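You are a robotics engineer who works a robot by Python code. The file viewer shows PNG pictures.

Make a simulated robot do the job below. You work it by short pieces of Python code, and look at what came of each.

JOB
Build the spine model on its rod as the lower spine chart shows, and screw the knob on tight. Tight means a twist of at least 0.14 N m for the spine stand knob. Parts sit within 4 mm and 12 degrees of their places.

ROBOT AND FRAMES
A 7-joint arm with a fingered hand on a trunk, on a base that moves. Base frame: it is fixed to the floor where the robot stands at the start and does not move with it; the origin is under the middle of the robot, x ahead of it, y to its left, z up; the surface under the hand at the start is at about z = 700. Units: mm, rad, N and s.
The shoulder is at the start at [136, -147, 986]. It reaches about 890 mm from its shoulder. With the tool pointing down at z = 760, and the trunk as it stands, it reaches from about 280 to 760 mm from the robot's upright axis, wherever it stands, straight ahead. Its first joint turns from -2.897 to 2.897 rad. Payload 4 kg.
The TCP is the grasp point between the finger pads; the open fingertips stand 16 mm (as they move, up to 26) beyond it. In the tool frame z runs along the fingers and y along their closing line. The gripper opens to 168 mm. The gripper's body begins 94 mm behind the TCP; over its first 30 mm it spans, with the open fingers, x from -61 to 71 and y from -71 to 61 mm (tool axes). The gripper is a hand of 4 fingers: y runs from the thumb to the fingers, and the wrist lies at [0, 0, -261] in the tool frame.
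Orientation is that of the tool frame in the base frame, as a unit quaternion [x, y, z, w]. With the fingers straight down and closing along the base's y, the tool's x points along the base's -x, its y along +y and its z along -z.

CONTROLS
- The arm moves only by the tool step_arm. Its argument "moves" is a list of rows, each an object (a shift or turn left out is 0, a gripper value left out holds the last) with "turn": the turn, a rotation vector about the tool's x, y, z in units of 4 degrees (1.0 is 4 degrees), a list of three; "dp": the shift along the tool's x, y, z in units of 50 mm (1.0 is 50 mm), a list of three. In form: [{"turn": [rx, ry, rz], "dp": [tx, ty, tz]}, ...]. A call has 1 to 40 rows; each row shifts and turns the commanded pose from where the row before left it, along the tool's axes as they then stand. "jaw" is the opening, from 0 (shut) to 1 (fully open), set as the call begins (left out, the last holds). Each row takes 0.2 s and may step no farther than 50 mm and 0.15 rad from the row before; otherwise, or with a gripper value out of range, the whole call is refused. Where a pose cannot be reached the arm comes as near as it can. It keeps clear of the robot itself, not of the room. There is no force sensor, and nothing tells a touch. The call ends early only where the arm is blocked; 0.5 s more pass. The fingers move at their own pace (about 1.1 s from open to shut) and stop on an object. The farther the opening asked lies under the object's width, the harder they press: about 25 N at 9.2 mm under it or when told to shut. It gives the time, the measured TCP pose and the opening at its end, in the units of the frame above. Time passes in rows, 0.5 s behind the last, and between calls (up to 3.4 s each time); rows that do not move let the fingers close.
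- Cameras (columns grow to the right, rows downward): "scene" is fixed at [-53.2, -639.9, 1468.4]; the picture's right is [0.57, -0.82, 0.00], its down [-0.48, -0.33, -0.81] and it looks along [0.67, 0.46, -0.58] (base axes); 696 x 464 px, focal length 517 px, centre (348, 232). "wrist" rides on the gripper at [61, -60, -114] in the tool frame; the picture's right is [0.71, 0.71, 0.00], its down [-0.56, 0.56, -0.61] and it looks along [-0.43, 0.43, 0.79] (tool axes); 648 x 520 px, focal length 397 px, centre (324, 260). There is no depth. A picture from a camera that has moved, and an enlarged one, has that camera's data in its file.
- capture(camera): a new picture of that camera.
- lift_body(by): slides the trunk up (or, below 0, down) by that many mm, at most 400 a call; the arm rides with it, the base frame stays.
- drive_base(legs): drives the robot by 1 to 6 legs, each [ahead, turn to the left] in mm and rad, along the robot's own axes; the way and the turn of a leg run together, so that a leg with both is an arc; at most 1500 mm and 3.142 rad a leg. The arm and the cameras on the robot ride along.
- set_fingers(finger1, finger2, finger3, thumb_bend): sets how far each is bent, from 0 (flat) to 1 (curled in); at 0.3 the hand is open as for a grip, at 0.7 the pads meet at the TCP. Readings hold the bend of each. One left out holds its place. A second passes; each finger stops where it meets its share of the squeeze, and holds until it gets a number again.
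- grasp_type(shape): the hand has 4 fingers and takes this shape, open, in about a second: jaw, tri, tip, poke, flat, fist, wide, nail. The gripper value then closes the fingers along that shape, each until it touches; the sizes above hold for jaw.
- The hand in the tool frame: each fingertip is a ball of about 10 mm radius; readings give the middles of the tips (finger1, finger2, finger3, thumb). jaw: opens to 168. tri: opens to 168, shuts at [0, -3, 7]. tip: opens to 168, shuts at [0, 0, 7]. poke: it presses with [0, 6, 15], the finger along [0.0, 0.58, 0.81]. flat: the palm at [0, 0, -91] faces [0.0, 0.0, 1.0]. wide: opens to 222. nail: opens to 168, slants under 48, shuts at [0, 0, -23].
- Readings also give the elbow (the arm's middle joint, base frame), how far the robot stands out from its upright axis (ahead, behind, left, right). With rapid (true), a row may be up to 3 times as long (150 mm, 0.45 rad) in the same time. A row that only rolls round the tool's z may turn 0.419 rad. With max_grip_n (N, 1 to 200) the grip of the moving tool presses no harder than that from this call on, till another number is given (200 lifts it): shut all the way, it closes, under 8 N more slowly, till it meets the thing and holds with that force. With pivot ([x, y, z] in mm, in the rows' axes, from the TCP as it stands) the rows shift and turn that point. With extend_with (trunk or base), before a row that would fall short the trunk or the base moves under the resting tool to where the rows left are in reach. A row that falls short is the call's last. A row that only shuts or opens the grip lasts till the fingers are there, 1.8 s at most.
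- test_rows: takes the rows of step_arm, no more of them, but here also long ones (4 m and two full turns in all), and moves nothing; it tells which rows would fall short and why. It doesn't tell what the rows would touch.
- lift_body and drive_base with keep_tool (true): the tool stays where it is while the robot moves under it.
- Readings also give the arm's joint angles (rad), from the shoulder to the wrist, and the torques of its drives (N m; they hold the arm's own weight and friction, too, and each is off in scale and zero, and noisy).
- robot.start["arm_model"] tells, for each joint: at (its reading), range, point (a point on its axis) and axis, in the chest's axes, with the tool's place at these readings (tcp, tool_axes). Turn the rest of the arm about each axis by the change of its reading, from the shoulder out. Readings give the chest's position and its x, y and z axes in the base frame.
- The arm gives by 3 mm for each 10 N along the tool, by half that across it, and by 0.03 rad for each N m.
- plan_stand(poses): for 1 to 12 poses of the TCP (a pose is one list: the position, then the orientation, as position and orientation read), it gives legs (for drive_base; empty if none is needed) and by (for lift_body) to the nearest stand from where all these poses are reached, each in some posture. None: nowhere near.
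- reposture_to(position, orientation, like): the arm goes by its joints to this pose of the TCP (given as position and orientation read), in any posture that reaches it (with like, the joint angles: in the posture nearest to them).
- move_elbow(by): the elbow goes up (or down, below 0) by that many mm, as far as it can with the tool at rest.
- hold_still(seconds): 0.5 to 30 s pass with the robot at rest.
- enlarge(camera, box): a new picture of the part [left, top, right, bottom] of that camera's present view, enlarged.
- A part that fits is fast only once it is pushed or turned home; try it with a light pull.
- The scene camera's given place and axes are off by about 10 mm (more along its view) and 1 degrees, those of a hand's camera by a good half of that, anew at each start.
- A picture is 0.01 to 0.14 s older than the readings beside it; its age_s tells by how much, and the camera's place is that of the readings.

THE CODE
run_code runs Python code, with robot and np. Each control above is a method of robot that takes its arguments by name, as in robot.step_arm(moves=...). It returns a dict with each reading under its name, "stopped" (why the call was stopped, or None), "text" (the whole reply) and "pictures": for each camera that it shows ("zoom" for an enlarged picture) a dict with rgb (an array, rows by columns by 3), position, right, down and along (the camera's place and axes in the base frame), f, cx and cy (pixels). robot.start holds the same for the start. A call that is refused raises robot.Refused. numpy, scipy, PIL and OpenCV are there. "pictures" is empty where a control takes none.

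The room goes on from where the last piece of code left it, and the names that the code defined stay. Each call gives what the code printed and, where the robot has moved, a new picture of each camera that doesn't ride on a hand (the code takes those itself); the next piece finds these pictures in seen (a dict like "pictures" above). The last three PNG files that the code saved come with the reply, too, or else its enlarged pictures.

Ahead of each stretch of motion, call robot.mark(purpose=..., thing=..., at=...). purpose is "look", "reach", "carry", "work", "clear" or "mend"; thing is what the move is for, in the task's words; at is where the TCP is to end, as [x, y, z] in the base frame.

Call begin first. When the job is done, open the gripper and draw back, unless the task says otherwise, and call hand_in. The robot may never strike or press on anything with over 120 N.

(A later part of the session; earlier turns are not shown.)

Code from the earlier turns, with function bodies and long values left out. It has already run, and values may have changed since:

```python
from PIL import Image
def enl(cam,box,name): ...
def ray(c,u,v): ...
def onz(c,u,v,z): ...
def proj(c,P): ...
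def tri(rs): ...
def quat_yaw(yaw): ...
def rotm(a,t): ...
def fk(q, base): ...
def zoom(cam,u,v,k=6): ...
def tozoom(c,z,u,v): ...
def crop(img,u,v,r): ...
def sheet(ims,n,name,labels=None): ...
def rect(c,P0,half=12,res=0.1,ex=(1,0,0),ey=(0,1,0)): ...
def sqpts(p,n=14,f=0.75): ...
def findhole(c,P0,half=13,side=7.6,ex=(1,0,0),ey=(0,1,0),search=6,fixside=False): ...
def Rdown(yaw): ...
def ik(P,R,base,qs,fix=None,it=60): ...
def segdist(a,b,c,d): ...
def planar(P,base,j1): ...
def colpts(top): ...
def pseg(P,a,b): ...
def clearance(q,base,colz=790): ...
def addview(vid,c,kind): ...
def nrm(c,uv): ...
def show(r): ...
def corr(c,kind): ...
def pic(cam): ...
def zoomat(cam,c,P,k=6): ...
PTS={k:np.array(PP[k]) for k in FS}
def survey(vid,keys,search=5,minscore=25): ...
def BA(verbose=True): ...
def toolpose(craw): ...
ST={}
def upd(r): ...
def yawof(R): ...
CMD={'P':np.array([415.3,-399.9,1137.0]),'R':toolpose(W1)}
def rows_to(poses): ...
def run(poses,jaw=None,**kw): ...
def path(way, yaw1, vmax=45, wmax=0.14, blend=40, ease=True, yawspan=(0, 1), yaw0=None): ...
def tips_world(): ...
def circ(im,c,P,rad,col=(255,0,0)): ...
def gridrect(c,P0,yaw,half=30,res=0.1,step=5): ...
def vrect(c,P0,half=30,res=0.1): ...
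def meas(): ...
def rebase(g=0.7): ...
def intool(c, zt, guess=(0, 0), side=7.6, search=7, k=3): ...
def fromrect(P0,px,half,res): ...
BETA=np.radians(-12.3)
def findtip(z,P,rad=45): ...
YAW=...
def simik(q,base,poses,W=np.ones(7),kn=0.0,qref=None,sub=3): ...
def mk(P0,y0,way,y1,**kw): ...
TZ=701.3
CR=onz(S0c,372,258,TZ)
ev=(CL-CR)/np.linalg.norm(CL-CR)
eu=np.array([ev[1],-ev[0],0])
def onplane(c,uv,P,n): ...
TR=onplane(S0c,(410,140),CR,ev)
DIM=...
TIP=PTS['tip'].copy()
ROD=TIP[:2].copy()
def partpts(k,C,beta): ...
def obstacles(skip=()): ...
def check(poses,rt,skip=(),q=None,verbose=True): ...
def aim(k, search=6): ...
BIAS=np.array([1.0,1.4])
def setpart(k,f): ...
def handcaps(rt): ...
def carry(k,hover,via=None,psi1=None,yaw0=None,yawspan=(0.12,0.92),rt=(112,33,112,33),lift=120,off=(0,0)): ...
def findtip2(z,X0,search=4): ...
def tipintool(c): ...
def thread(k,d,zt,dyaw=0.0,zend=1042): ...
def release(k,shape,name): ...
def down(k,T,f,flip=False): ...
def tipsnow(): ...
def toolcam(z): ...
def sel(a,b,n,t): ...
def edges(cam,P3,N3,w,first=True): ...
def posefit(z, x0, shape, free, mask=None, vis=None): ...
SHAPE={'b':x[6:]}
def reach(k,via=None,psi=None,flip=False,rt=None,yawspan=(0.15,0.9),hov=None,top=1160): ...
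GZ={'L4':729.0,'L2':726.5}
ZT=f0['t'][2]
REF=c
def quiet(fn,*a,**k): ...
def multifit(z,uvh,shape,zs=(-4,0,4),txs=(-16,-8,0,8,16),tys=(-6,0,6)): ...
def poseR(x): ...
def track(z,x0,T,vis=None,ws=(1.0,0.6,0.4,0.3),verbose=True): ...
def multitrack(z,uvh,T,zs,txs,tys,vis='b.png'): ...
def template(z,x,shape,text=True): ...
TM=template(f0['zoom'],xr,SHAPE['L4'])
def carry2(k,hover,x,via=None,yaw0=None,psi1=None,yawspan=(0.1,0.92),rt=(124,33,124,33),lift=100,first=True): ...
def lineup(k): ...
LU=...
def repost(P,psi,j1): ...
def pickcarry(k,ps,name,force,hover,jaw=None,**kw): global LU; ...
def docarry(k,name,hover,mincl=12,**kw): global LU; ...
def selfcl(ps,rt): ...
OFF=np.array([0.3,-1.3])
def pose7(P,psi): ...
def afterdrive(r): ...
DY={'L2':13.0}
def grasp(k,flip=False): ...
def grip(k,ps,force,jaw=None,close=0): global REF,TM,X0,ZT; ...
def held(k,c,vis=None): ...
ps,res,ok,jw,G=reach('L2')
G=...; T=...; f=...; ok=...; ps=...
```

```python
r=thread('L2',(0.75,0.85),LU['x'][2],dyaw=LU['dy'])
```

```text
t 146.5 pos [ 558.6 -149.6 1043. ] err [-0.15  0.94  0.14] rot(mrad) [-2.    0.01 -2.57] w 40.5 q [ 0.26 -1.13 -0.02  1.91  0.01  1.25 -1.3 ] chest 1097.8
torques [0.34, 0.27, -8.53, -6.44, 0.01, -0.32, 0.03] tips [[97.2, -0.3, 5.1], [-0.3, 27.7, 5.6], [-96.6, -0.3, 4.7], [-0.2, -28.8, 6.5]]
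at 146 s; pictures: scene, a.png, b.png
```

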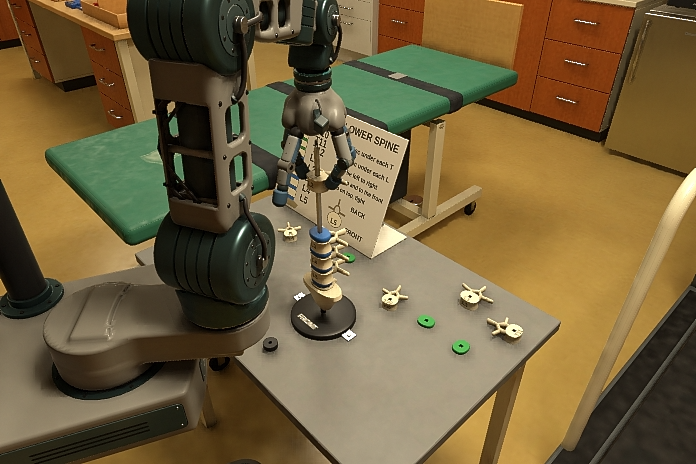

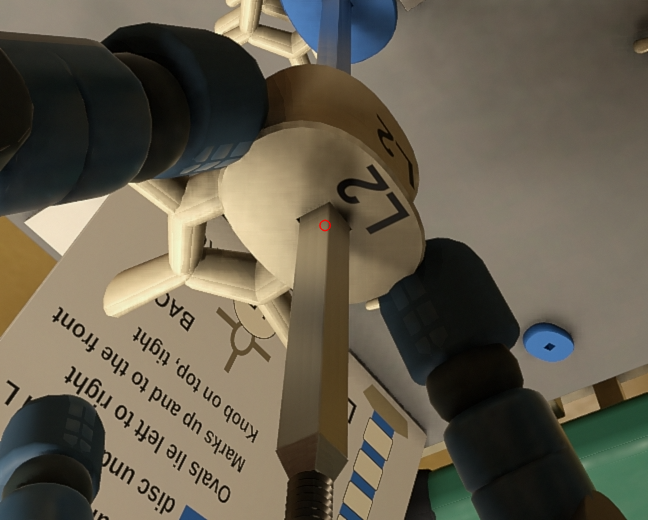

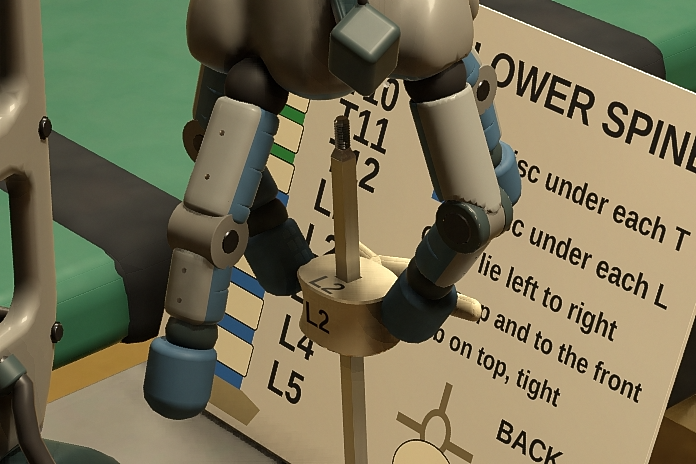

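```python
release('L2','jaw','vertebra L2');Image.open('a.png').save('rel.png')
rebase(0.5)
ps,res,ok,jw,G=reach('b1',via=[[625,30,1152],[695,225,900]]);print('self',selfcl(ps,[42]*4))
def goto(k,name,ps,jw,G,flip=False):
    global T,f
    robot.mark(purpose='reach',thing=name,at=[float(v) for v in G])
    r=run(ps,jaw=jw);T,ok,f=aim(k);pd=down(k,T,f,flip);w=jw*84+10
    check(pd,[124,w,124,w] if k[0] in 'LT' else [w]*4,skip=[k]);print(robot.test_rows(moves=rows_to(pd))['text'].split('\n')[0]);return pd
if ok and min(v[0] for kk,v in res.items())>12: ps=goto('b1','blue disc for L1',ps,jw,G)
```

```text
stack top 948.62873135833 tips [[93.7, 0.4, 6.2], [0.3, 90.1, 7.7], [-94.2, 0.3, 5.8], [-0.4, -90.9, 8.6]]
18 rows; end q [-0.63 -0.7   1.33  0.89  0.    0.92 -1.07] j4 0.89 1.85 j7 -1.31 -1.03 {'arm-rod': (49, 0), 'hand-rod': (21, 2), 'hand-T9': (47, 17)}
every row is in reach
self 133
t 151.3 pos [698.3 238.  766.5] err [-0.5  -1.27 -1.5 ] rot(mrad) [-2.44  3.75 -2.73] w 62.1 q [-0.62 -0.72  1.21  0.96  0.    0.98 -1.07] chest 1100.9
hole in tool [-2.4   0.5  54.51] side 7.69 yaw -0.5 rms 0.01 sc 63
aim b1 [702.31 239.13 718.53] vs plan [698.8  239.27 718.  ] ok True
4 rows; end q [-0.66 -0.66  1.34  0.89  0.    0.91 -1.09] j4 0.89 0.94 j7 -1.09 -1.08 {'hand-T9': (46, 3)}
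every row is in reach
at 151 s; pictures: scene, rel.png, a.png
```

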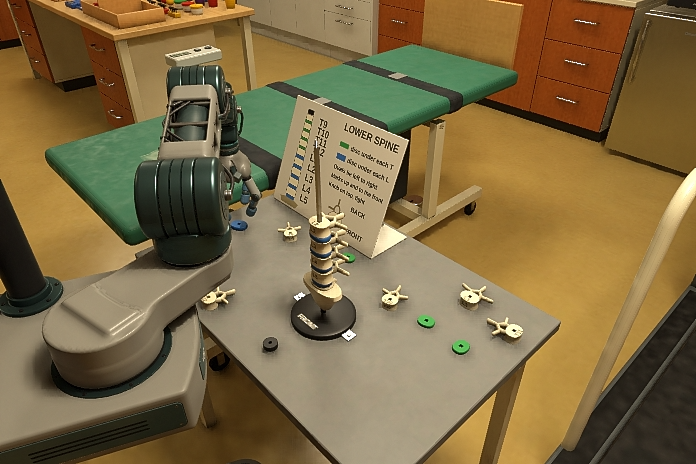

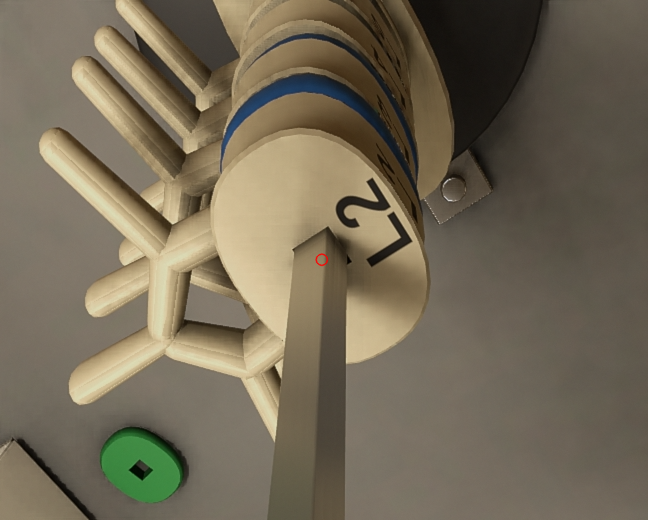

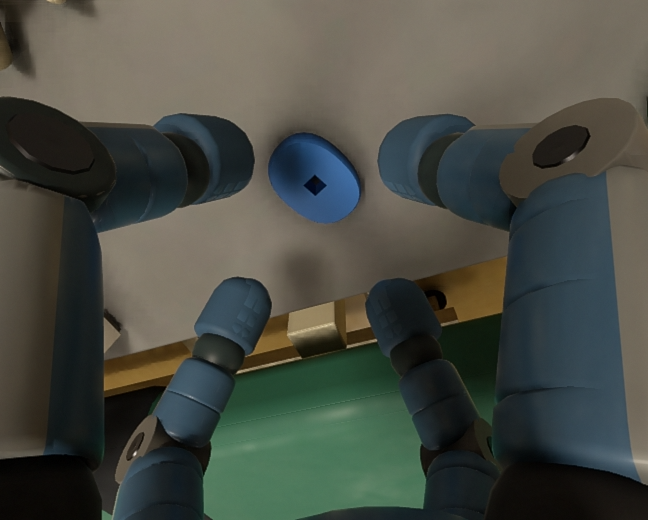

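```python
pickcarry('b1',ps,'blue disc for L1',12,68,off=OFF+[0.7,0])
```

```text
t 152.6 pos [702.1 238.3 718.4] err [-0.21 -0.83 -0.13] rot(mrad) [-2.45  3.74  0.15] w 62.1 q [-0.67 -0.65  1.34  0.89  0.    0.92 -1.09] chest 1100.9
 tq [-0.4, 0.72, -18.19, -5.63, 0.02, 0.1, -0.05] [[41.0, 0.9, 7.0], [-0.3, 41.3, 6.8], [-40.6, -0.4, 7.1], [-0.1, -41.5, 6.2]]
hole in tool [0.62 1.64 6.41] side 7.74 yaw -0.0 rms 0.01 sc 65
fit [1.14 1.14 5.41] tilt/yaw deg [0.   0.   0.06] shape [16.27 21.52  2.38] n 201 / 220 rms 0.033
t 154.2 pos [702.2 238.5 718.6] err [-0.11 -0.63  0.07] rot(mrad) [-2.45  3.74  0.15] w 38.0 q [-0.67 -0.65  1.34  0.89  0.    0.92 -1.09] chest 1100.9
 tips [[24.4, 0.0, 6.1], [-0.4, 31.5, 6.2], [-24.5, -0.3, 8.0], [-0.3, -29.8, 6.1]] tq [-0.19, 0.52, -18.06, -5.51, 0.09, -0.05, -0.02]
hole in tool [1.51 0.06 5.41] side 7.66 yaw 0.1 rms 0.01 sc 53
fit [1.19 0.34 6.03] tilt/yaw deg [-0.11 -0.25  0.01] shape [16.27 21.52  2.38] n 147 / 220 rms 0.04
grip ok True [[23.6, 0.9, 6.7], [-0.2, 32.3, 5.5], [-24.7, 0.9, 6.5], [-0.1, -29.3, 5.6]]
17 rows; end q [ 0.12 -0.94 -0.08  1.52 -0.    1.7  -1.14] j4 0.9 1.52 j7 -1.14 -0.93 {'hand-rod': (46, 15)}
every row is in reach
t 158.1 pos [ 559.2 -152.8 1178. ] err [ 0.5  -1.41 -0.26] rot(mrad) [0.43 3.98 0.21] w 38.5 q [ 0.1  -0.92 -0.09  1.53  0.01  1.71 -1.16] chest 1102.8
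[[22.3, 0.0, 5.8], [0.4, 29.2, 6.1], [-23.7, -0.2, 6.5], [0.0, -29.7, 5.5]]
hole in tool [0.65 0.35 5.41] side 7.71 yaw 0.4 rms 0.16 sc 86
fit [0.75 0.24 5.2 ] tilt/yaw deg [-0.21 -0.13  0.23] shape [16.27 21.52  2.38] n 129 / 220 rms 0.059
tip score 14.9
tip-bottom [0.24 1.89] tip-top [0.26 1.93] tilt deg [0.11 0.2 ] dyaw 0.33
scene across -1.57 wrist across -1.34 tri tip-top [-0.46  1.56]
at 158 s; pictures: scene, c.png, a.png, b.png
```

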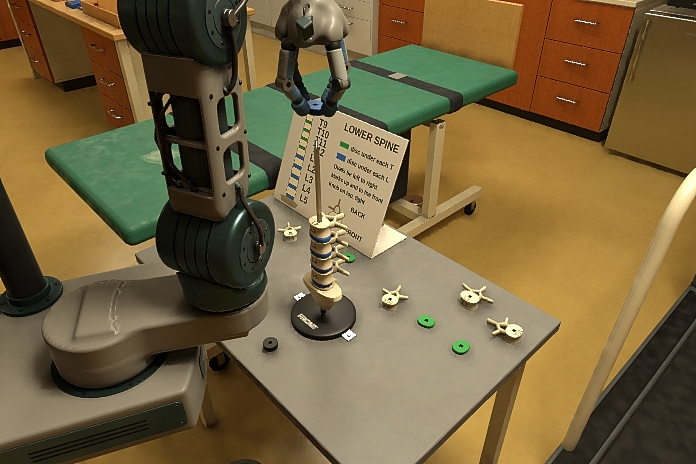

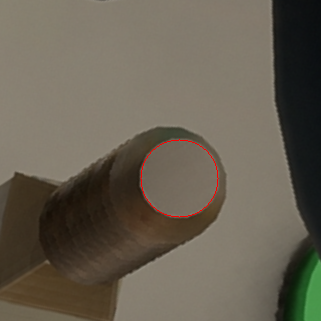

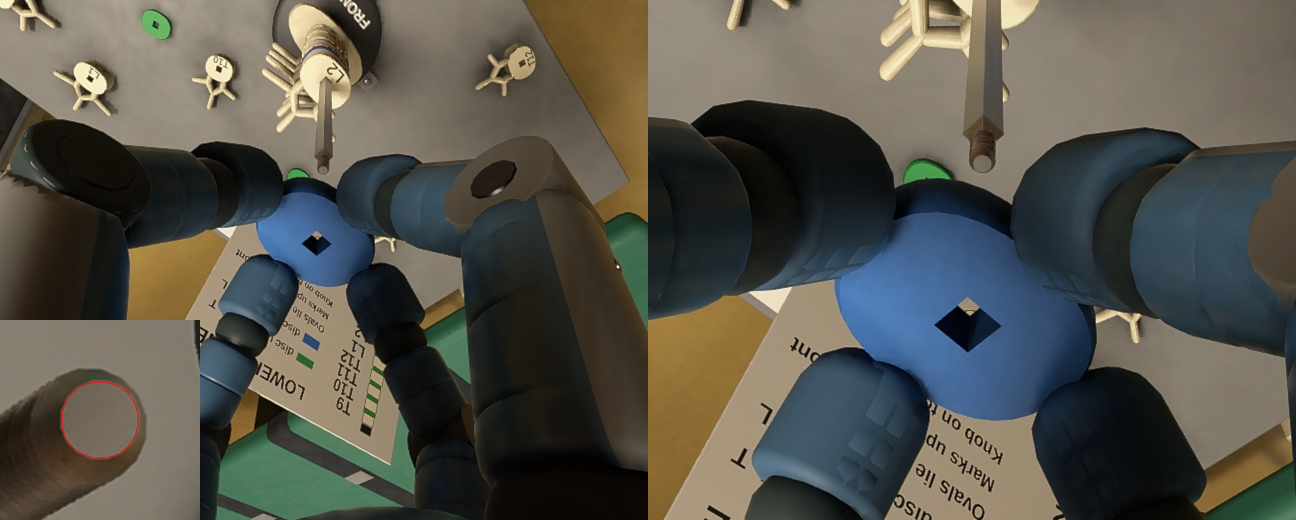

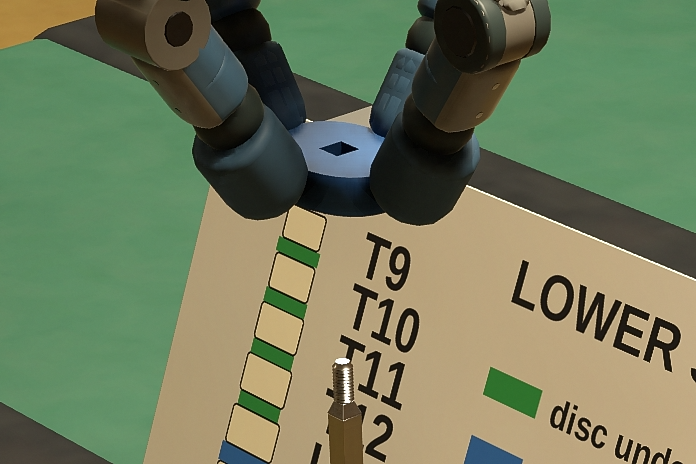

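```python
r=thread('b1',(-0.2,1.7),LU['x'][2])
```

```text
t 160.9 pos [ 557.6 -149.2 1042.8] err [-0.9   0.49  1.26] rot(mrad) [0.43 3.98 0.21] w 39.5 q [ 0.17 -1.02 -0.07  1.98  0.    1.23 -1.12] chest 1102.8
torques [-0.63, -0.59, -7.27, -6.07, -0.24, -0.27, -0.02] tips [[22.3, 0.0, 5.8], [0.4, 29.2, 6.1], [-23.7, -0.2, 6.5], [-0.1, -28.4, 4.9]]
at 161 s; pictures: scene, a.png, b.png
```

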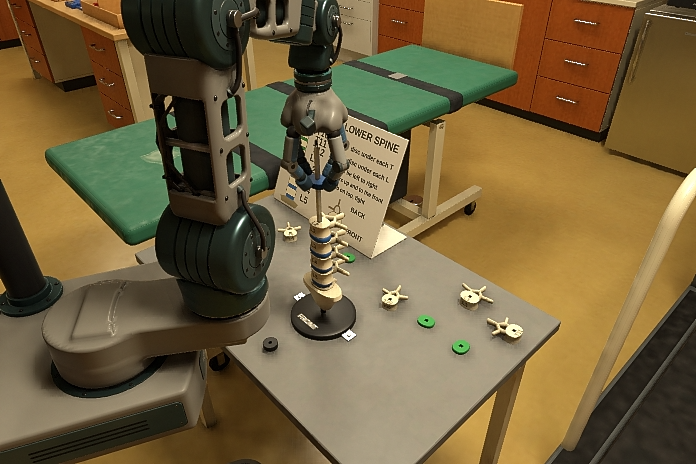

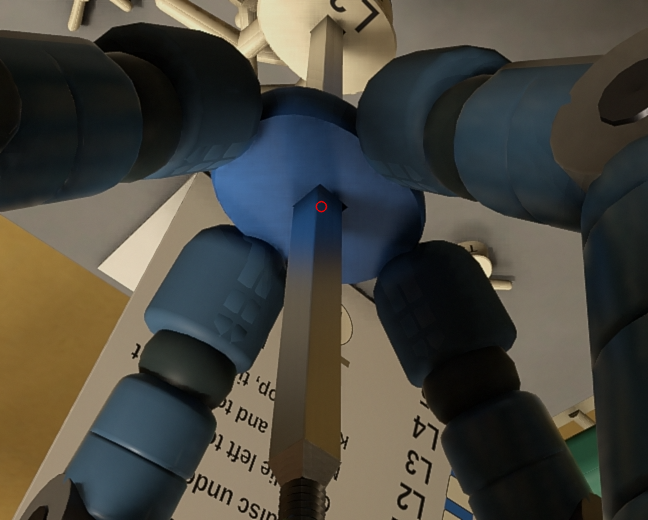

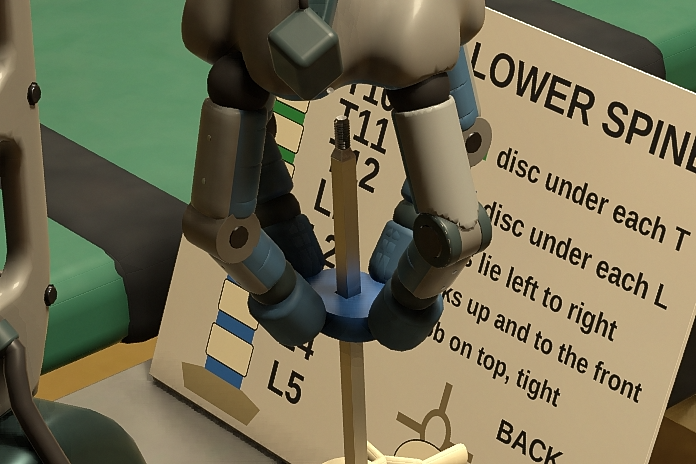

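```python
release('b1','tip','blue disc for L1');Image.open('a.png').save('rel.png')
rebase(0.5);P=CMD['P'];G,psi=grasp('L1');jw=(DIM['L1'][0]+17)/168
r=run(path([[P[0],P[1],1160]],psi,vmax=47),jaw=jw)
robot.mark(purpose='reach',thing='vertebra L1',at=[float(v) for v in G])
r=robot.drive_base(legs=[[80,0]]);afterdrive(r)
ps=path([[700,-300,1140],[G[0],G[1],900],[G[0],G[1],G[2]+50]],psi,blend=80,vmax=47)
full=ps+[(G,Rdown(psi))];qs,res=check(full,[124,40,124,40],skip=['L1']);t=robot.test_rows(moves=rows_to(full))['text'];print(t)
if t.startswith('every') and min(v[0] for v in res.values())>8: ps=goto('L1','vertebra L1',ps,jw,G)
```

```text
stack top 959.930473729446 tips [[113.1, -0.1, -4.3], [0.3, 89.7, 8.0], [-112.6, -0.1, -4.9], [-0.7, -89.9, 8.0]]
t 163.1 pos [ 559.3 -149.7 1160.1] err [ 0.96 -0.15  0.1 ] rot(mrad) [ 0.    0.   -5.83] w 83.9 q [ 0.1  -0.93 -0.11  1.61  0.01  1.64 -1.16] chest 1102.8
t 164.3 None [ 623.92 -195.28 1160.28] [ 0.1  -0.93 -0.11  1.61  0.01  1.64 -1.16] (164.8, -116.3, -0.611, 1102.2) -11.766670796205347
13 rows; end q [ 0.83 -1.3   1.75  0.08  0.    1.31 -1.51] j4 0.05 1.57 j7 -1.51 -1.2 {'hand-T11': (15, 12), 'hand-g3': (13, 12), 'hand-g4': (43, 12)}
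every row is in reach
fingertips at the last pose, as now bent (base frame): [[646.0, -364.0, 734.0], [775.0, -351.0, 713.0], [889.0, -414.0, 733.0], [760.0, -426.0, 713.0]]
t 167.2 pos [ 769.2 -388.9  770. ] err [ 1.04  0.16 -0.83] rot(mrad) [ 2.19  1.79 -3.84] w 58.6 q [ 0.2  -0.54  0.97  1.43  0.    0.74 -1.63] chest 1101.9
hole in tool [-0.78 -0.44 44.83] side 7.73 yaw -0.2 rms 0.01 sc 70
aim L1 [ 769.52 -391.23  721.21] vs plan [ 768.16 -389.06  720.83] ok True
4 rows; end q [ 0.18 -0.52  1.11  1.37  0.    0.66 -1.64] j4 1.37 1.41 j7 -1.64 -1.63 {'hand-T11': (16, 3), 'hand-g3': (14, 3), 'hand-g4': (41, 3)}
every row is in reach
at 167 s; pictures: scene, rel.png, a.png
```

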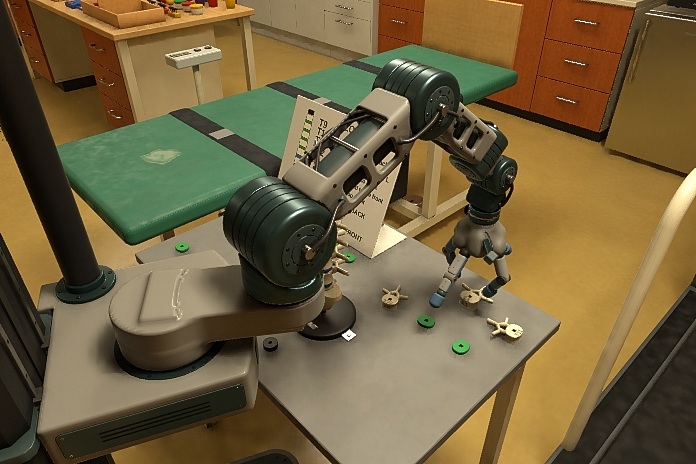

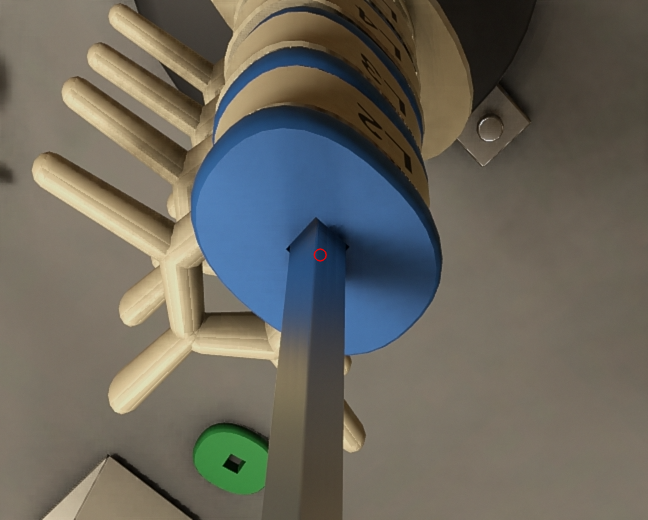

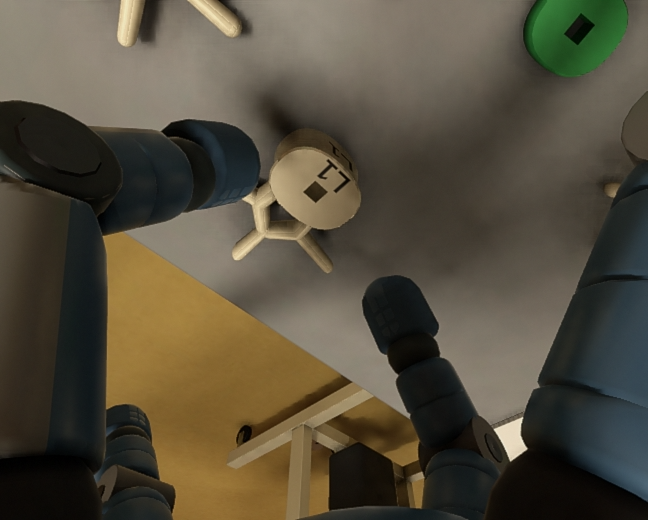

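```python
OFF=np.array([0.5,-0.6])
pickcarry('L1',ps,'vertebra L1',15,78,off=OFF)
```

```text
t 168.5 pos [ 768.6 -391.2  720.3] err [-0.92  0.03 -0.91] rot(mrad) [ 1.99 -0.21 -0.77] w 58.6 q [ 0.18 -0.51  1.11  1.37  0.    0.66 -1.64] chest 1101.9
 tq [-0.04, 0.4, -16.92, -4.62, 0.1, -0.11, -0.01] [[124.2, 0.0, -13.2], [0.1, 38.9, 6.7], [-123.7, -0.1, -12.7], [0.8, -38.0, 6.6]]
hole in tool [ 1.12  1.4  -5.78] side 7.66 yaw -0.1 rms 0.01 sc 52
fit [ 1.11  1.41 -5.78] tilt/yaw deg [ 0.    0.   -0.05] shape [15.58 20.13  2.38] n 210 / 220 rms 0.038
track [ 1.22  1.3  -5.98] tilt/yaw deg [ 0.08  0.12 -0.07] n 172 / 183 [76, 40, 56] rms 0.023
t 170.3 pos [ 768.6 -391.2  720.3] err [-0.92  0.03 -0.91] rot(mrad) [ 1.99 -0.21 -0.77] w 40.5 q [ 0.18 -0.51  1.11  1.37  0.    0.66 -1.64] chest 1101.9
 tips [[110.0, -0.4, -2.1], [-0.6, 28.2, 6.0], [-110.0, -0.5, -2.5], [-0.9, -27.3, 5.1]] tq [-0.12, 0.34, -17.03, -4.65, 0.05, 0.01, 0.0]
hole in tool [-0.08  0.69 -5.78] side 7.66 yaw -0.7 rms 0.03 sc 51
track [ 0.64  0.04 -7.02] tilt/yaw deg [ 0.73  1.52 -0.87] n 177 / 183 [76, 40, 61] rms 0.027
grip ok True [[109.9, -0.3, -2.7], [0.3, 27.7, 5.4], [-109.8, -0.3, -2.7], [-0.0, -27.4, 4.2]]
16 rows; end q [-0.11 -0.89 -0.36  1.75 -0.    1.76 -0.97] j4 1.38 1.75 j7 -1.64 -0.97 {'hand-T11': (22, 0), 'hand-g3': (19, 0), 'hand-g4': (44, 0)}
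every row is in reach
t 174.0 pos [ 558.1 -150.9 1188.1] err [-0.1  -0.21 -0.16] rot(mrad) [-1.77  2.2  -5.76] w 40.5 q [-0.09 -0.9  -0.36  1.74 -0.    1.76 -0.97] chest 1100.3
[[99.7, -0.4, 4.2], [-0.6, 28.2, 6.0], [-97.3, 0.5, 5.8], [-0.9, -27.3, 5.1]]
hole in tool [-0.6   0.87 -5.78] side 7.62 yaw -0.6 rms 0.03 sc 139
track [ 0.1   0.24 -6.99] tilt/yaw deg [ 0.73  1.54 -0.71] n 158 / 183 [76, 40, 42] rms 0.023
tip score 16.4
tip-bottom [0.36 1.83] tip-top [-0.35  1.66] tilt deg [-1.68 -0.42] dyaw -0.5
scene across -1.62 wrist across -1.51 tri tip-top [-0.78  1.4 ]
at 174 s; pictures: scene, c.png, a.png, b.png
```

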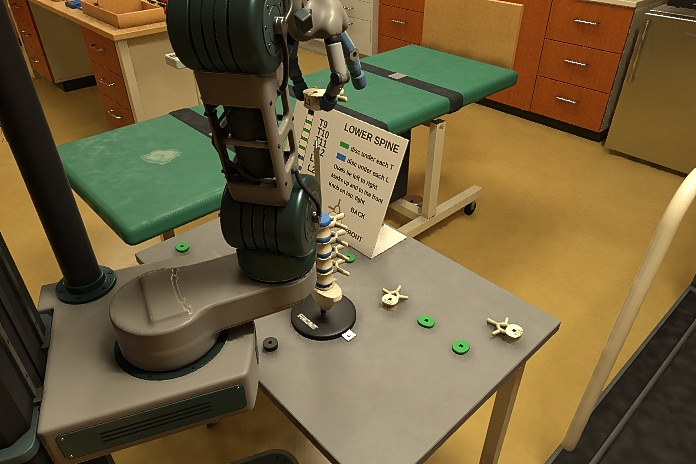

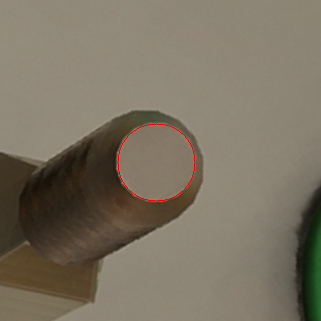

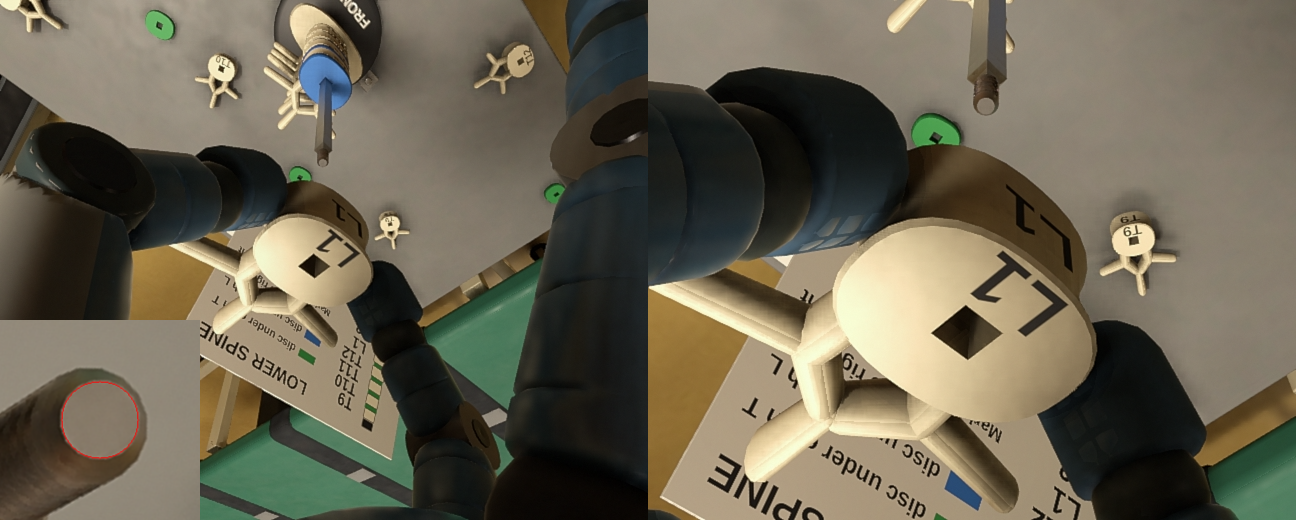

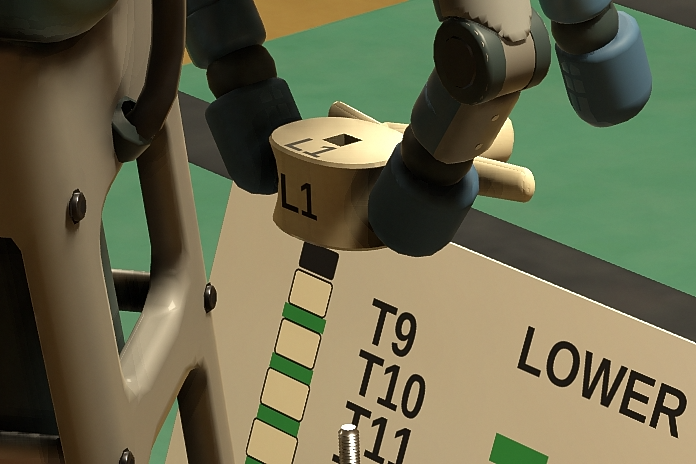

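```python
print(robot.test_rows(moves=rows_to([(CMD['P']-[0,0,d],CMD['R']) for d in (40,80,120,146)]))['text'].split('\n')[0])
r=thread('L1',(0.0,1.6),LU['x'][2],dyaw=LU['dy'])
```

```text
every row is in reach
t 176.9 pos [ 558.5 -149.1 1043.2] err [ 0.3  -0.01  0.35] rot(mrad) [0.22 1.99 0.97] w 40.0 q [-0.06 -0.95 -0.38  2.27 -0.    1.25 -0.94] chest 1100.3
torques [-0.08, 0.18, -3.98, -6.29, 0.06, -0.23, -0.01] tips [[99.7, -0.4, 4.2], [0.9, 27.1, 5.7], [-97.3, 0.5, 5.8], [-0.7, -28.8, 6.4]]
at 177 s; pictures: scene, a.png, b.png
```

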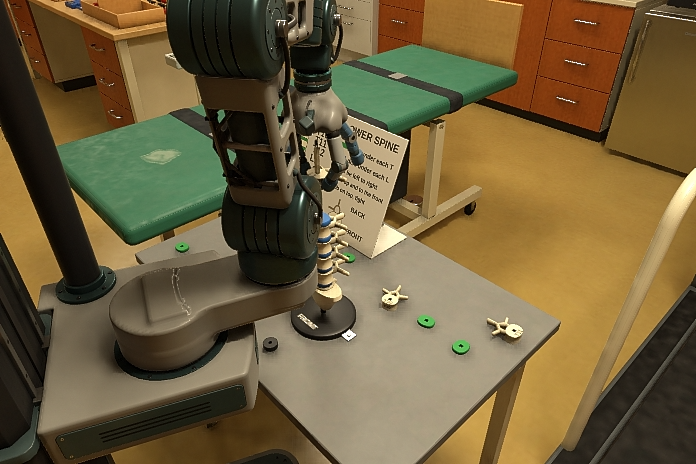

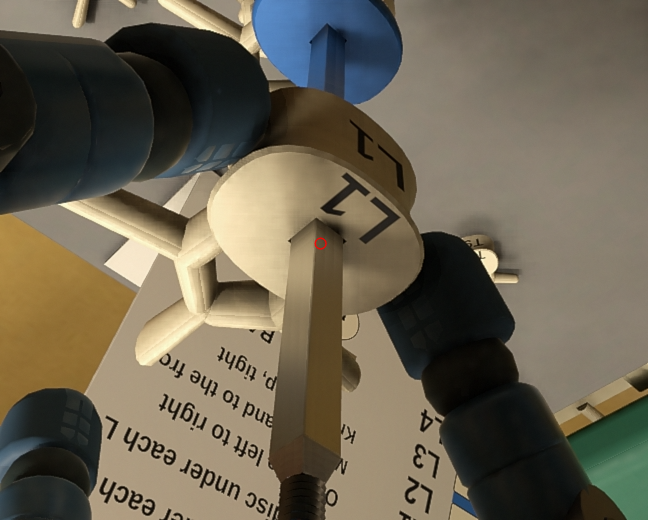

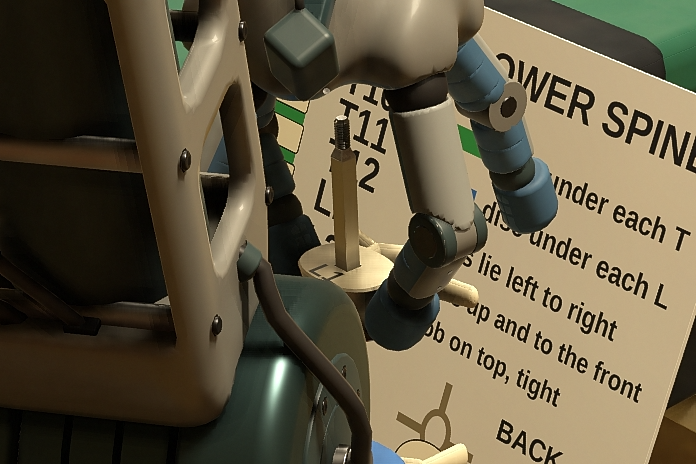

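```python
S=pic('scene');zs=zoomat('scene',S,np.r_[ROD,1061.5],4.5);print(proj(zs,TIP))
Pb=np.array([561,-151.8,1041.5]);Rb=Rdown(BETA)
for yy in (-9,-11,-13): print('knuckle',Rb.T@(onplane(zs,(245,238),Pb+Rb@[0,yy,0],Rb[:,1])-Pb))
print('knuckle outer',Rb.T@(onplane(zs,(190,230),Pb+Rb@[0,9,0],Rb[:,1])-Pb),'palm',Rb.T@(onplane(zs,(192,20),Pb+Rb@[0,8,0],Rb[:,1])-Pb))
release('L1','jaw','vertebra L1');Image.open('a.png').save('rel.png')
for dy in (0,20,33):
    DY['g2']=dy;G,psi=grasp('g2')
    for j1 in (-0.6,-0.9,-1.2):
        Pm=np.array([G[0]-10,G[1]+10,1150.]);ql,e=planar(Pm,ST['base'],j1);ql,e=ik(Pm,Rdown(psi),ST['base'],ql,fix=0)
        sv=dict(CMD);CMD['P']=Pm;CMD['R']=Rdown(psi);ps=path([[G[0],G[1],900],G],psi);CMD.update(sv)
        print(dy,j1,end=' ');check(ps,[33]*4,skip=['g2'],q=ql)
```

```text
[341.53 117.57]
knuckle [ 59.21  -9.   -41.89]
knuckle [ 60.66 -11.   -43.18]
knuckle [ 62.12 -13.   -44.47]
knuckle outer [ 70.7    9.   -42.42] palm [  63.04    8.   -122.16]
stack top 983.9896518324783 tips [[94.3, -0.2, 7.3], [0.2, 88.7, 8.0], [-94.0, 0.4, 6.2], [0.0, -90.9, 8.3]]
0 -0.6 11 rows; end q [-0.55 -0.28  0.94  1.8   0.    0.41 -1.35] j4 1.39 1.89 j7 -1.35 -1.34 {'arm-rod': (12, 10), 'hand-chart': (-7, 10)}
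0 -0.9 11 rows; end q [-0.91  0.24  0.93  1.8   0.    0.4  -1.51] j4 1.39 1.9 j7 -1.52 -1.48 {'arm-rod': (30, 10), 'hand-chart': (-7, 10)}
0 -1.2 11 rows; end q [-1.29  0.76  1.    1.65  0.    0.5  -1.65] j4 1.27 1.73 j7 -1.66 -1.61 {'arm-rod': (49, 10), 'hand-chart': (-7, 10)}
20 -0.6 11 rows; end q [-0.55 -0.28  0.94  1.8   0.    0.41 -1.7 ] j4 1.39 1.89 j7 -1.7 -1.69 {'arm-rod': (12, 10), 'hand-chart': (0, 10)}
20 -0.9 11 rows; end q [-0.91  0.24  0.93  1.8   0.    0.4  -1.86] j4 1.39 1.9 j7 -1.87 -1.83 {'arm-rod': (30, 10), 'hand-chart': (0, 10)}
20 -1.2 11 rows; end q [-1.29  0.76  1.    1.65  0.    0.5  -2.  ] j4 1.27 1.73 j7 -2.01 -1.96 {'arm-rod': (49, 10), 'hand-chart': (0, 10)}
33 -0.6 11 rows; end q [-0.55 -0.28  0.94  1.8   0.    0.41 -1.93] j4 1.39 1.89 j7 -1.93 -1.92 {'arm-rod': (12, 10), 'hand-chart': (8, 10)}
33 -0.9 11 rows; end q [-0.91  0.24  0.93  1.8   0.    0.4  -2.09] j4 1.39 1.9 j7 -2.09 -2.06 {'arm-rod': (30, 10), 'hand-chart': (8, 10)}
33 -1.2 11 rows; end q [-1.29  0.76  1.    1.65  0.    0.5  -2.23] j4 1.27 1.73 j7 -2.24 -2.18 {'arm-rod': (49, 10), 'hand-chart': (8, 10)}
at 178 s; pictures: scene, a.png, rel.png
```

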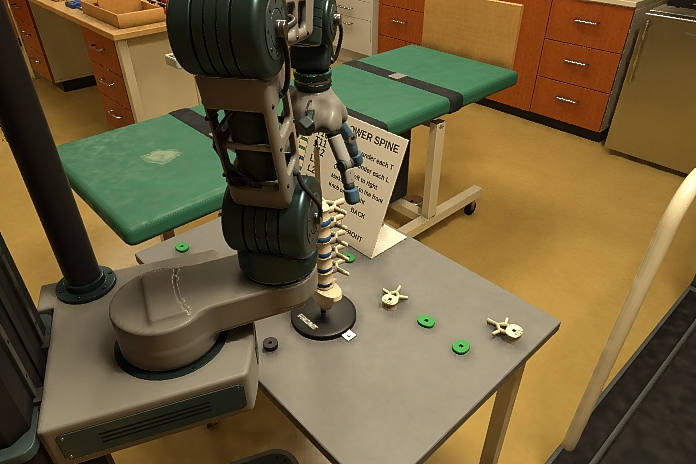

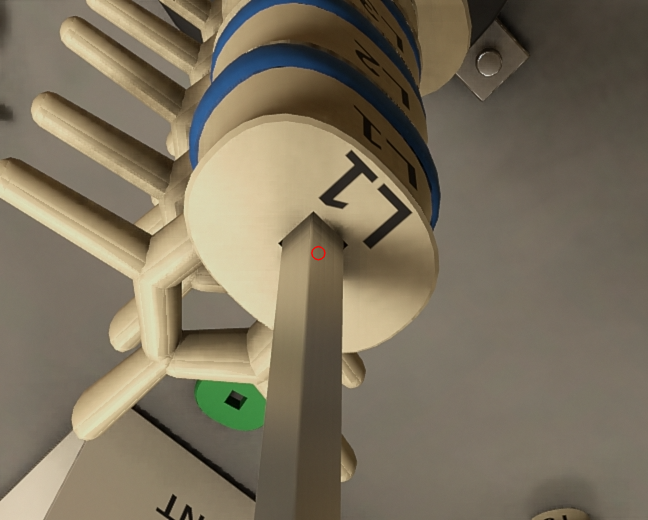

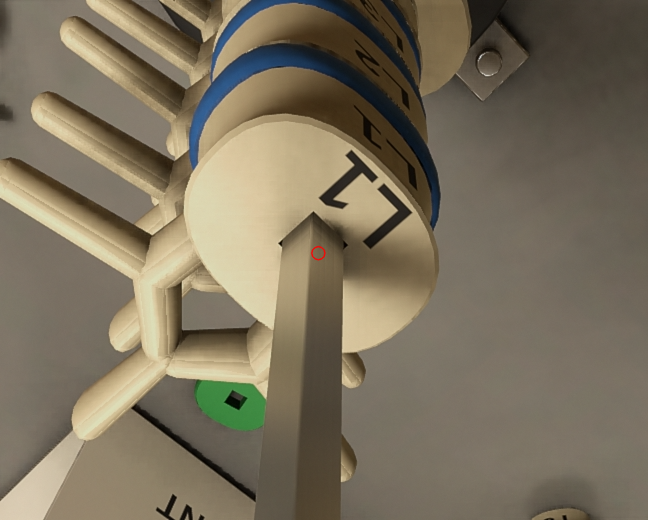

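```python
DY['g2']=33;G,psi=grasp('g2');rebase(0.5);P=CMD['P']
up=path([[P[0],P[1],1170]],np.radians(-5),vmax=47,yawspan=(0.4,1));qu=simik(ST['q'],ST['base'],up)[-1]
Pm=np.array([G[0]-14,G[1]+8,1150.]);ql,e=planar(Pm,ST['base'],-1.1);ql,e=ik(Pm,Rdown(psi),ST['base'],ql,fix=0)
print(qu,ql);print(np.array([fk(qu+(ql-qu)*s,ST['base'])[2] for s in np.linspace(0,1,7)]))
r=run(up,jaw=48/168)
robot.mark(purpose='reach',thing='green disc for T12',at=[float(v) for v in G])
r=repost(Pm,psi,-1.1)
ps=path([[G[0]-6,G[1]+2,900],[G[0]-1,G[1],772]],psi,vmax=47)
qs,res=check(ps+[(G,Rdown(psi))],[34]*4,skip=['g2']);print(robot.test_rows(moves=rows_to(ps+[(G,Rdown(psi))]))['text'])
```

```text
[-0.08 -0.92 -0.37  1.81 -0.    1.7  -1.09] [-1.1   0.49  0.22  1.25 -0.    1.66 -2.14]
[[ 558.53 -149.5  1170.  ]
 [ 600.39 -129.01 1173.1 ]
 [ 638.25 -110.36 1173.63]
 [ 671.33  -94.49 1171.57]
 [ 698.92  -82.23 1166.92]
 [ 720.48  -74.35 1159.71]
 [ 735.58  -71.47 1150.  ]]
t 179.2 pos [ 558.7 -149.7 1170.6] err [ 0.17 -0.2   0.6 ] rot(mrad) [-3.91  2.17 -2.76] w 83.0 q [-0.08 -0.92 -0.37  1.81 -0.02  1.7  -1.07] chest 1100.3
t 182.1 None [ 735.5  -70.8 1149.3] [-1.07  0.45  0.22  1.27  0.01  1.66 -2.14] wanted [-1.1   0.49  0.22  1.25 -0.    1.67 -2.14] chest 1102.7 yaw 32.99191069436516
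 off [ 1.06  0.29 -0.93] [ 0.17  4.   -0.9 ]
10 rows; end q [-1.12  0.54  0.97  1.73  0.    0.44 -2.17] j4 1.38 1.84 j7 -2.18 -2.14 {'arm-rod': (44, 9), 'hand-chart': (8, 9)}
every row is in reach
fingertips at the last pose, as now bent (base frame): [[722.0, -98.0, 710.0], [732.0, -52.0, 710.0], [778.0, -61.0, 710.0], [767.0, -107.0, 710.0]]
at 182 s; pictures: scene
```

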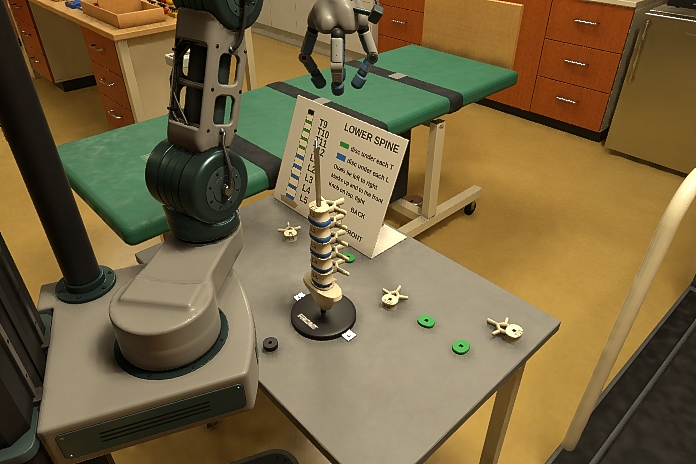

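```python
r=run(ps);T,ok,f=aim('g2');ps=down('g2',T,f);check(ps,[34]*4,skip=['g2'])
c=pic('wrist');im=c['rgb'].copy();dP=tips_world()[0]-meas()[0]
for s in np.arange(0,120,10):
    for t_ in (0,0.2): circ(im,c,CR+ev*s+(TR-CR)*t_+dP,0.7)
Image.fromarray(im).save('a.png')
S=pic('scene');Image.fromarray(zoomat('scene',S,PTS['g2']+[0,0,70],4)['rgb']).save('b.png')
x=posefit(f['zoom'],[*f['t'],0,0,np.radians(f['yawt'])],[14.2,17.2,2.38],[0,1,5,6,7]);SHAPE['g']=x[6:]
```

```text
t 184.3 pos [750.2 -81.1 773.7] err [ 1.61 -1.63  1.7 ] rot(mrad) [ 0.    0.   -2.05] w 47.6 q [-1.12  0.55  0.79  1.81  0.    0.54 -2.18] chest 1099.8
hole in tool [-1.35 -1.26 63.21] side 7.69 yaw 32.9 rms 0.01 sc 65
aim g2 [752.01 -80.42 716.99] vs plan [749.59 -79.47 717.6 ] ok True
4 rows; end q [-1.11  0.52  0.96  1.73  0.    0.45 -2.17] j4 1.73 1.78 j7 -2.18 -2.17 {'arm-rod': (41, 3), 'arm-chart': (49, 3), 'hand-chart': (5, 3)}
fit [-1.37 -1.26 63.21] tilt/yaw deg [ 0.    0.   32.99] shape [14.28 17.1   2.38] n 185 / 220 rms 0.046
at 184 s; pictures: scene, a.png, b.png
```

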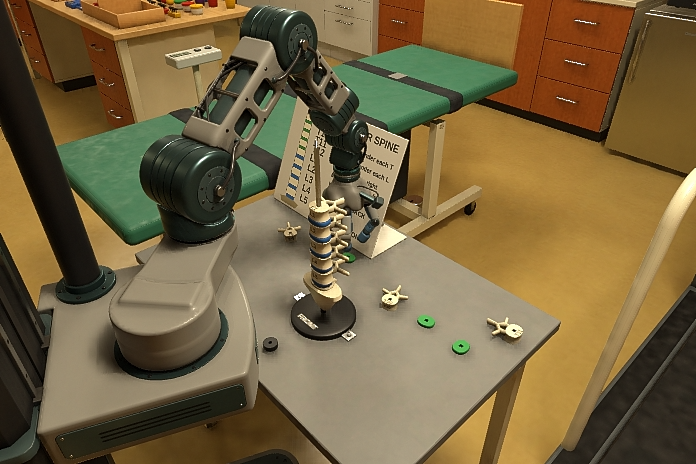

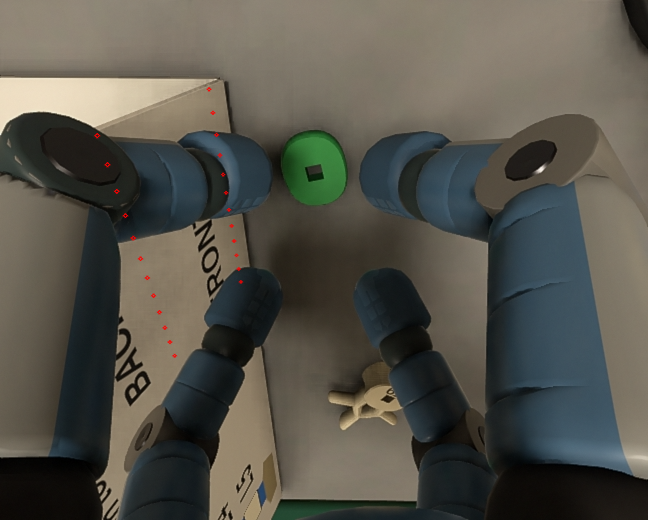

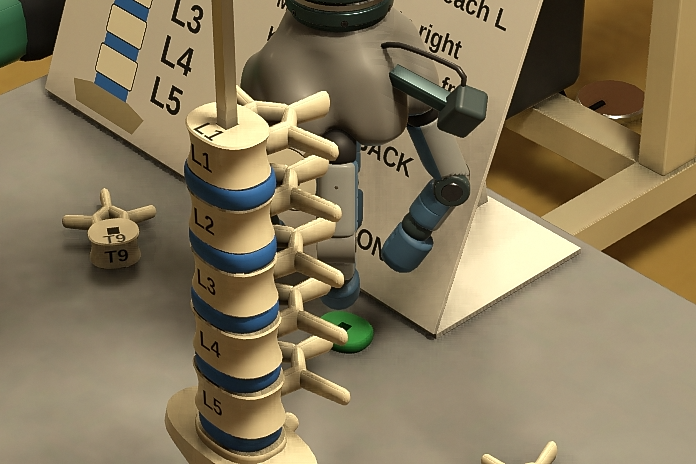

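```python
zw=corr(robot.enlarge(camera='wrist',box=[100,50,262,180])['pictures']['zoom'],'wrist');Image.fromarray(zw['rgb']).save('a.png')
zs2=corr(robot.enlarge(camera='scene',box=[345,225,403,264])['pictures']['zoom'],'scene');Image.fromarray(zs2['rgb']).save('b.png')
zs3=corr(robot.enlarge(camera='scene',box=[380,120,438,159])['pictures']['zoom'],'scene');Image.fromarray(zs3['rgb']).save('c.png')
```

```text
at 184 s; pictures: a.png, b.png, c.png
```

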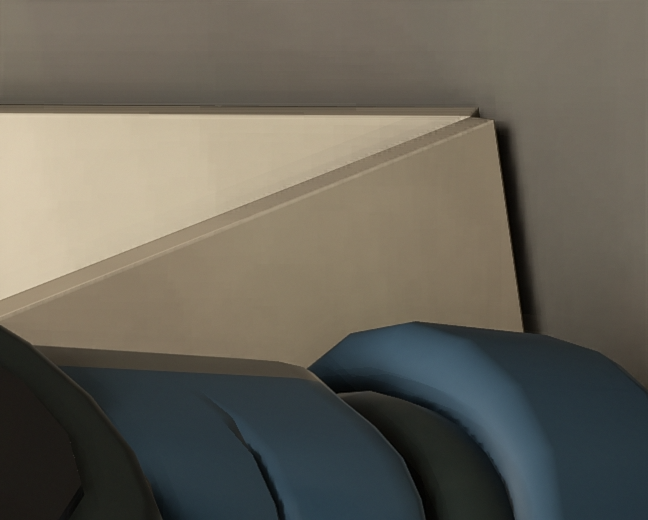

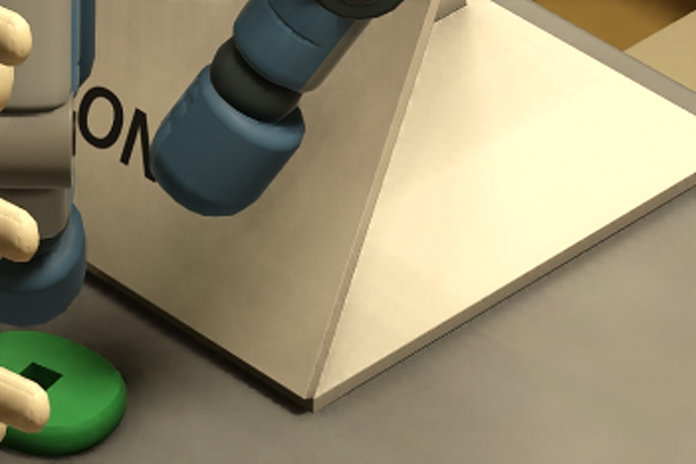

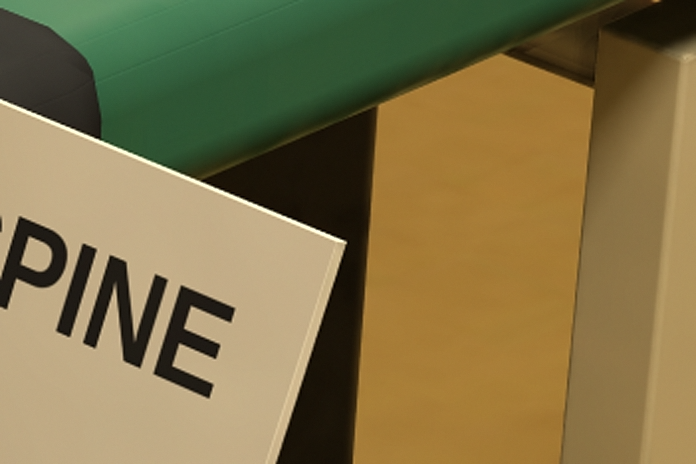

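```python
Cc,e=tri([ray(zw,493,122),ray(zs2,304,400)]);print('corner',Cc,e,'dP',dP)
Ca=onz(zw,493,122,706.5);Cb=onz(zw,523,330,706.5);print(Ca,Cb,np.degrees(np.arctan2(*(Cb-Ca)[1::-1])))
Ct=onplane(zs3,(334,243),Cc,ev);print('top',Ct,np.degrees(np.arctan2((Ct-Cc)@eu,Ct[2]-Cc[2])))
Cw=onplane(zw,(0,320),Cc,ev);print('wrist edge',Cw,np.degrees(np.arctan2((Cw-Cc)@eu,Cw[2]-Cc[2])))
lean=np.arctan2((Ct-Cc)@eu,Ct[2]-Cc[2]);nrm_=eu*np.cos(lean)-np.array([0,0,1])*np.sin(lean)
g2c=tips_world()[0]+tips_world()[1]@f['t'];print('g2 to face at table level',(Cc-g2c)@eu)
G,psi=grasp('g2');Gc=np.r_[g2c[:2],717.5]
for rt_ in (33.5,28,25):
    for nm,p,rr in [('tip',(rt_,7),10),('cap',(rt_+9,-5),12.5),('knuckle',(60+0.45*(rt_-25),-43),12),('base',(46,-92),14),('palm',(44,-118),24)]:
        ds=[(Cc-(Gc+Rdown(psi)@np.array([d[0]*p[0],d[1]*p[0],p[1]])))@nrm_-rr for d in [(-1,0),(0,-1)]];print(rt_,nm,np.round(ds,1),end='; ')
    print()
```

```text
corner [ 777.86 -127.3   707.16] [np.float64(0.7316238039101954), np.float64(0.7316238039101683)] dP [-0.87  0.17 -0.68]
[ 778.45 -127.8   706.5 ] [ 782.99 -106.51  706.5 ] 77.95793707548249
top [ 885.17 -150.38  984.86] 21.567460251824176
wrist edge [ 802.64 -132.63  764.28] 23.933875399722783
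g2 to face at table level 36.70405195790236
33.5 tip [3.4 3.2]; 33.5 cap [-0.6 -0.8]; 33.5 knuckle [-0.  -0.4]; 33.5 base [27.6 27.4]; 33.5 palm [28.5 28.2]; 
28 tip [7.  6.9]; 28 cap [3.  2.8]; 28 knuckle [1.6 1.2]; 28 base [27.6 27.4]; 28 palm [28.5 28.2]; 
25 tip [9.  8.8]; 25 cap [5.  4.8]; 25 knuckle [2.5 2.1]; 25 base [27.6 27.4]; 25 palm [28.5 28.2];
at 184 s; pictures: none, as the robot has not moved
```

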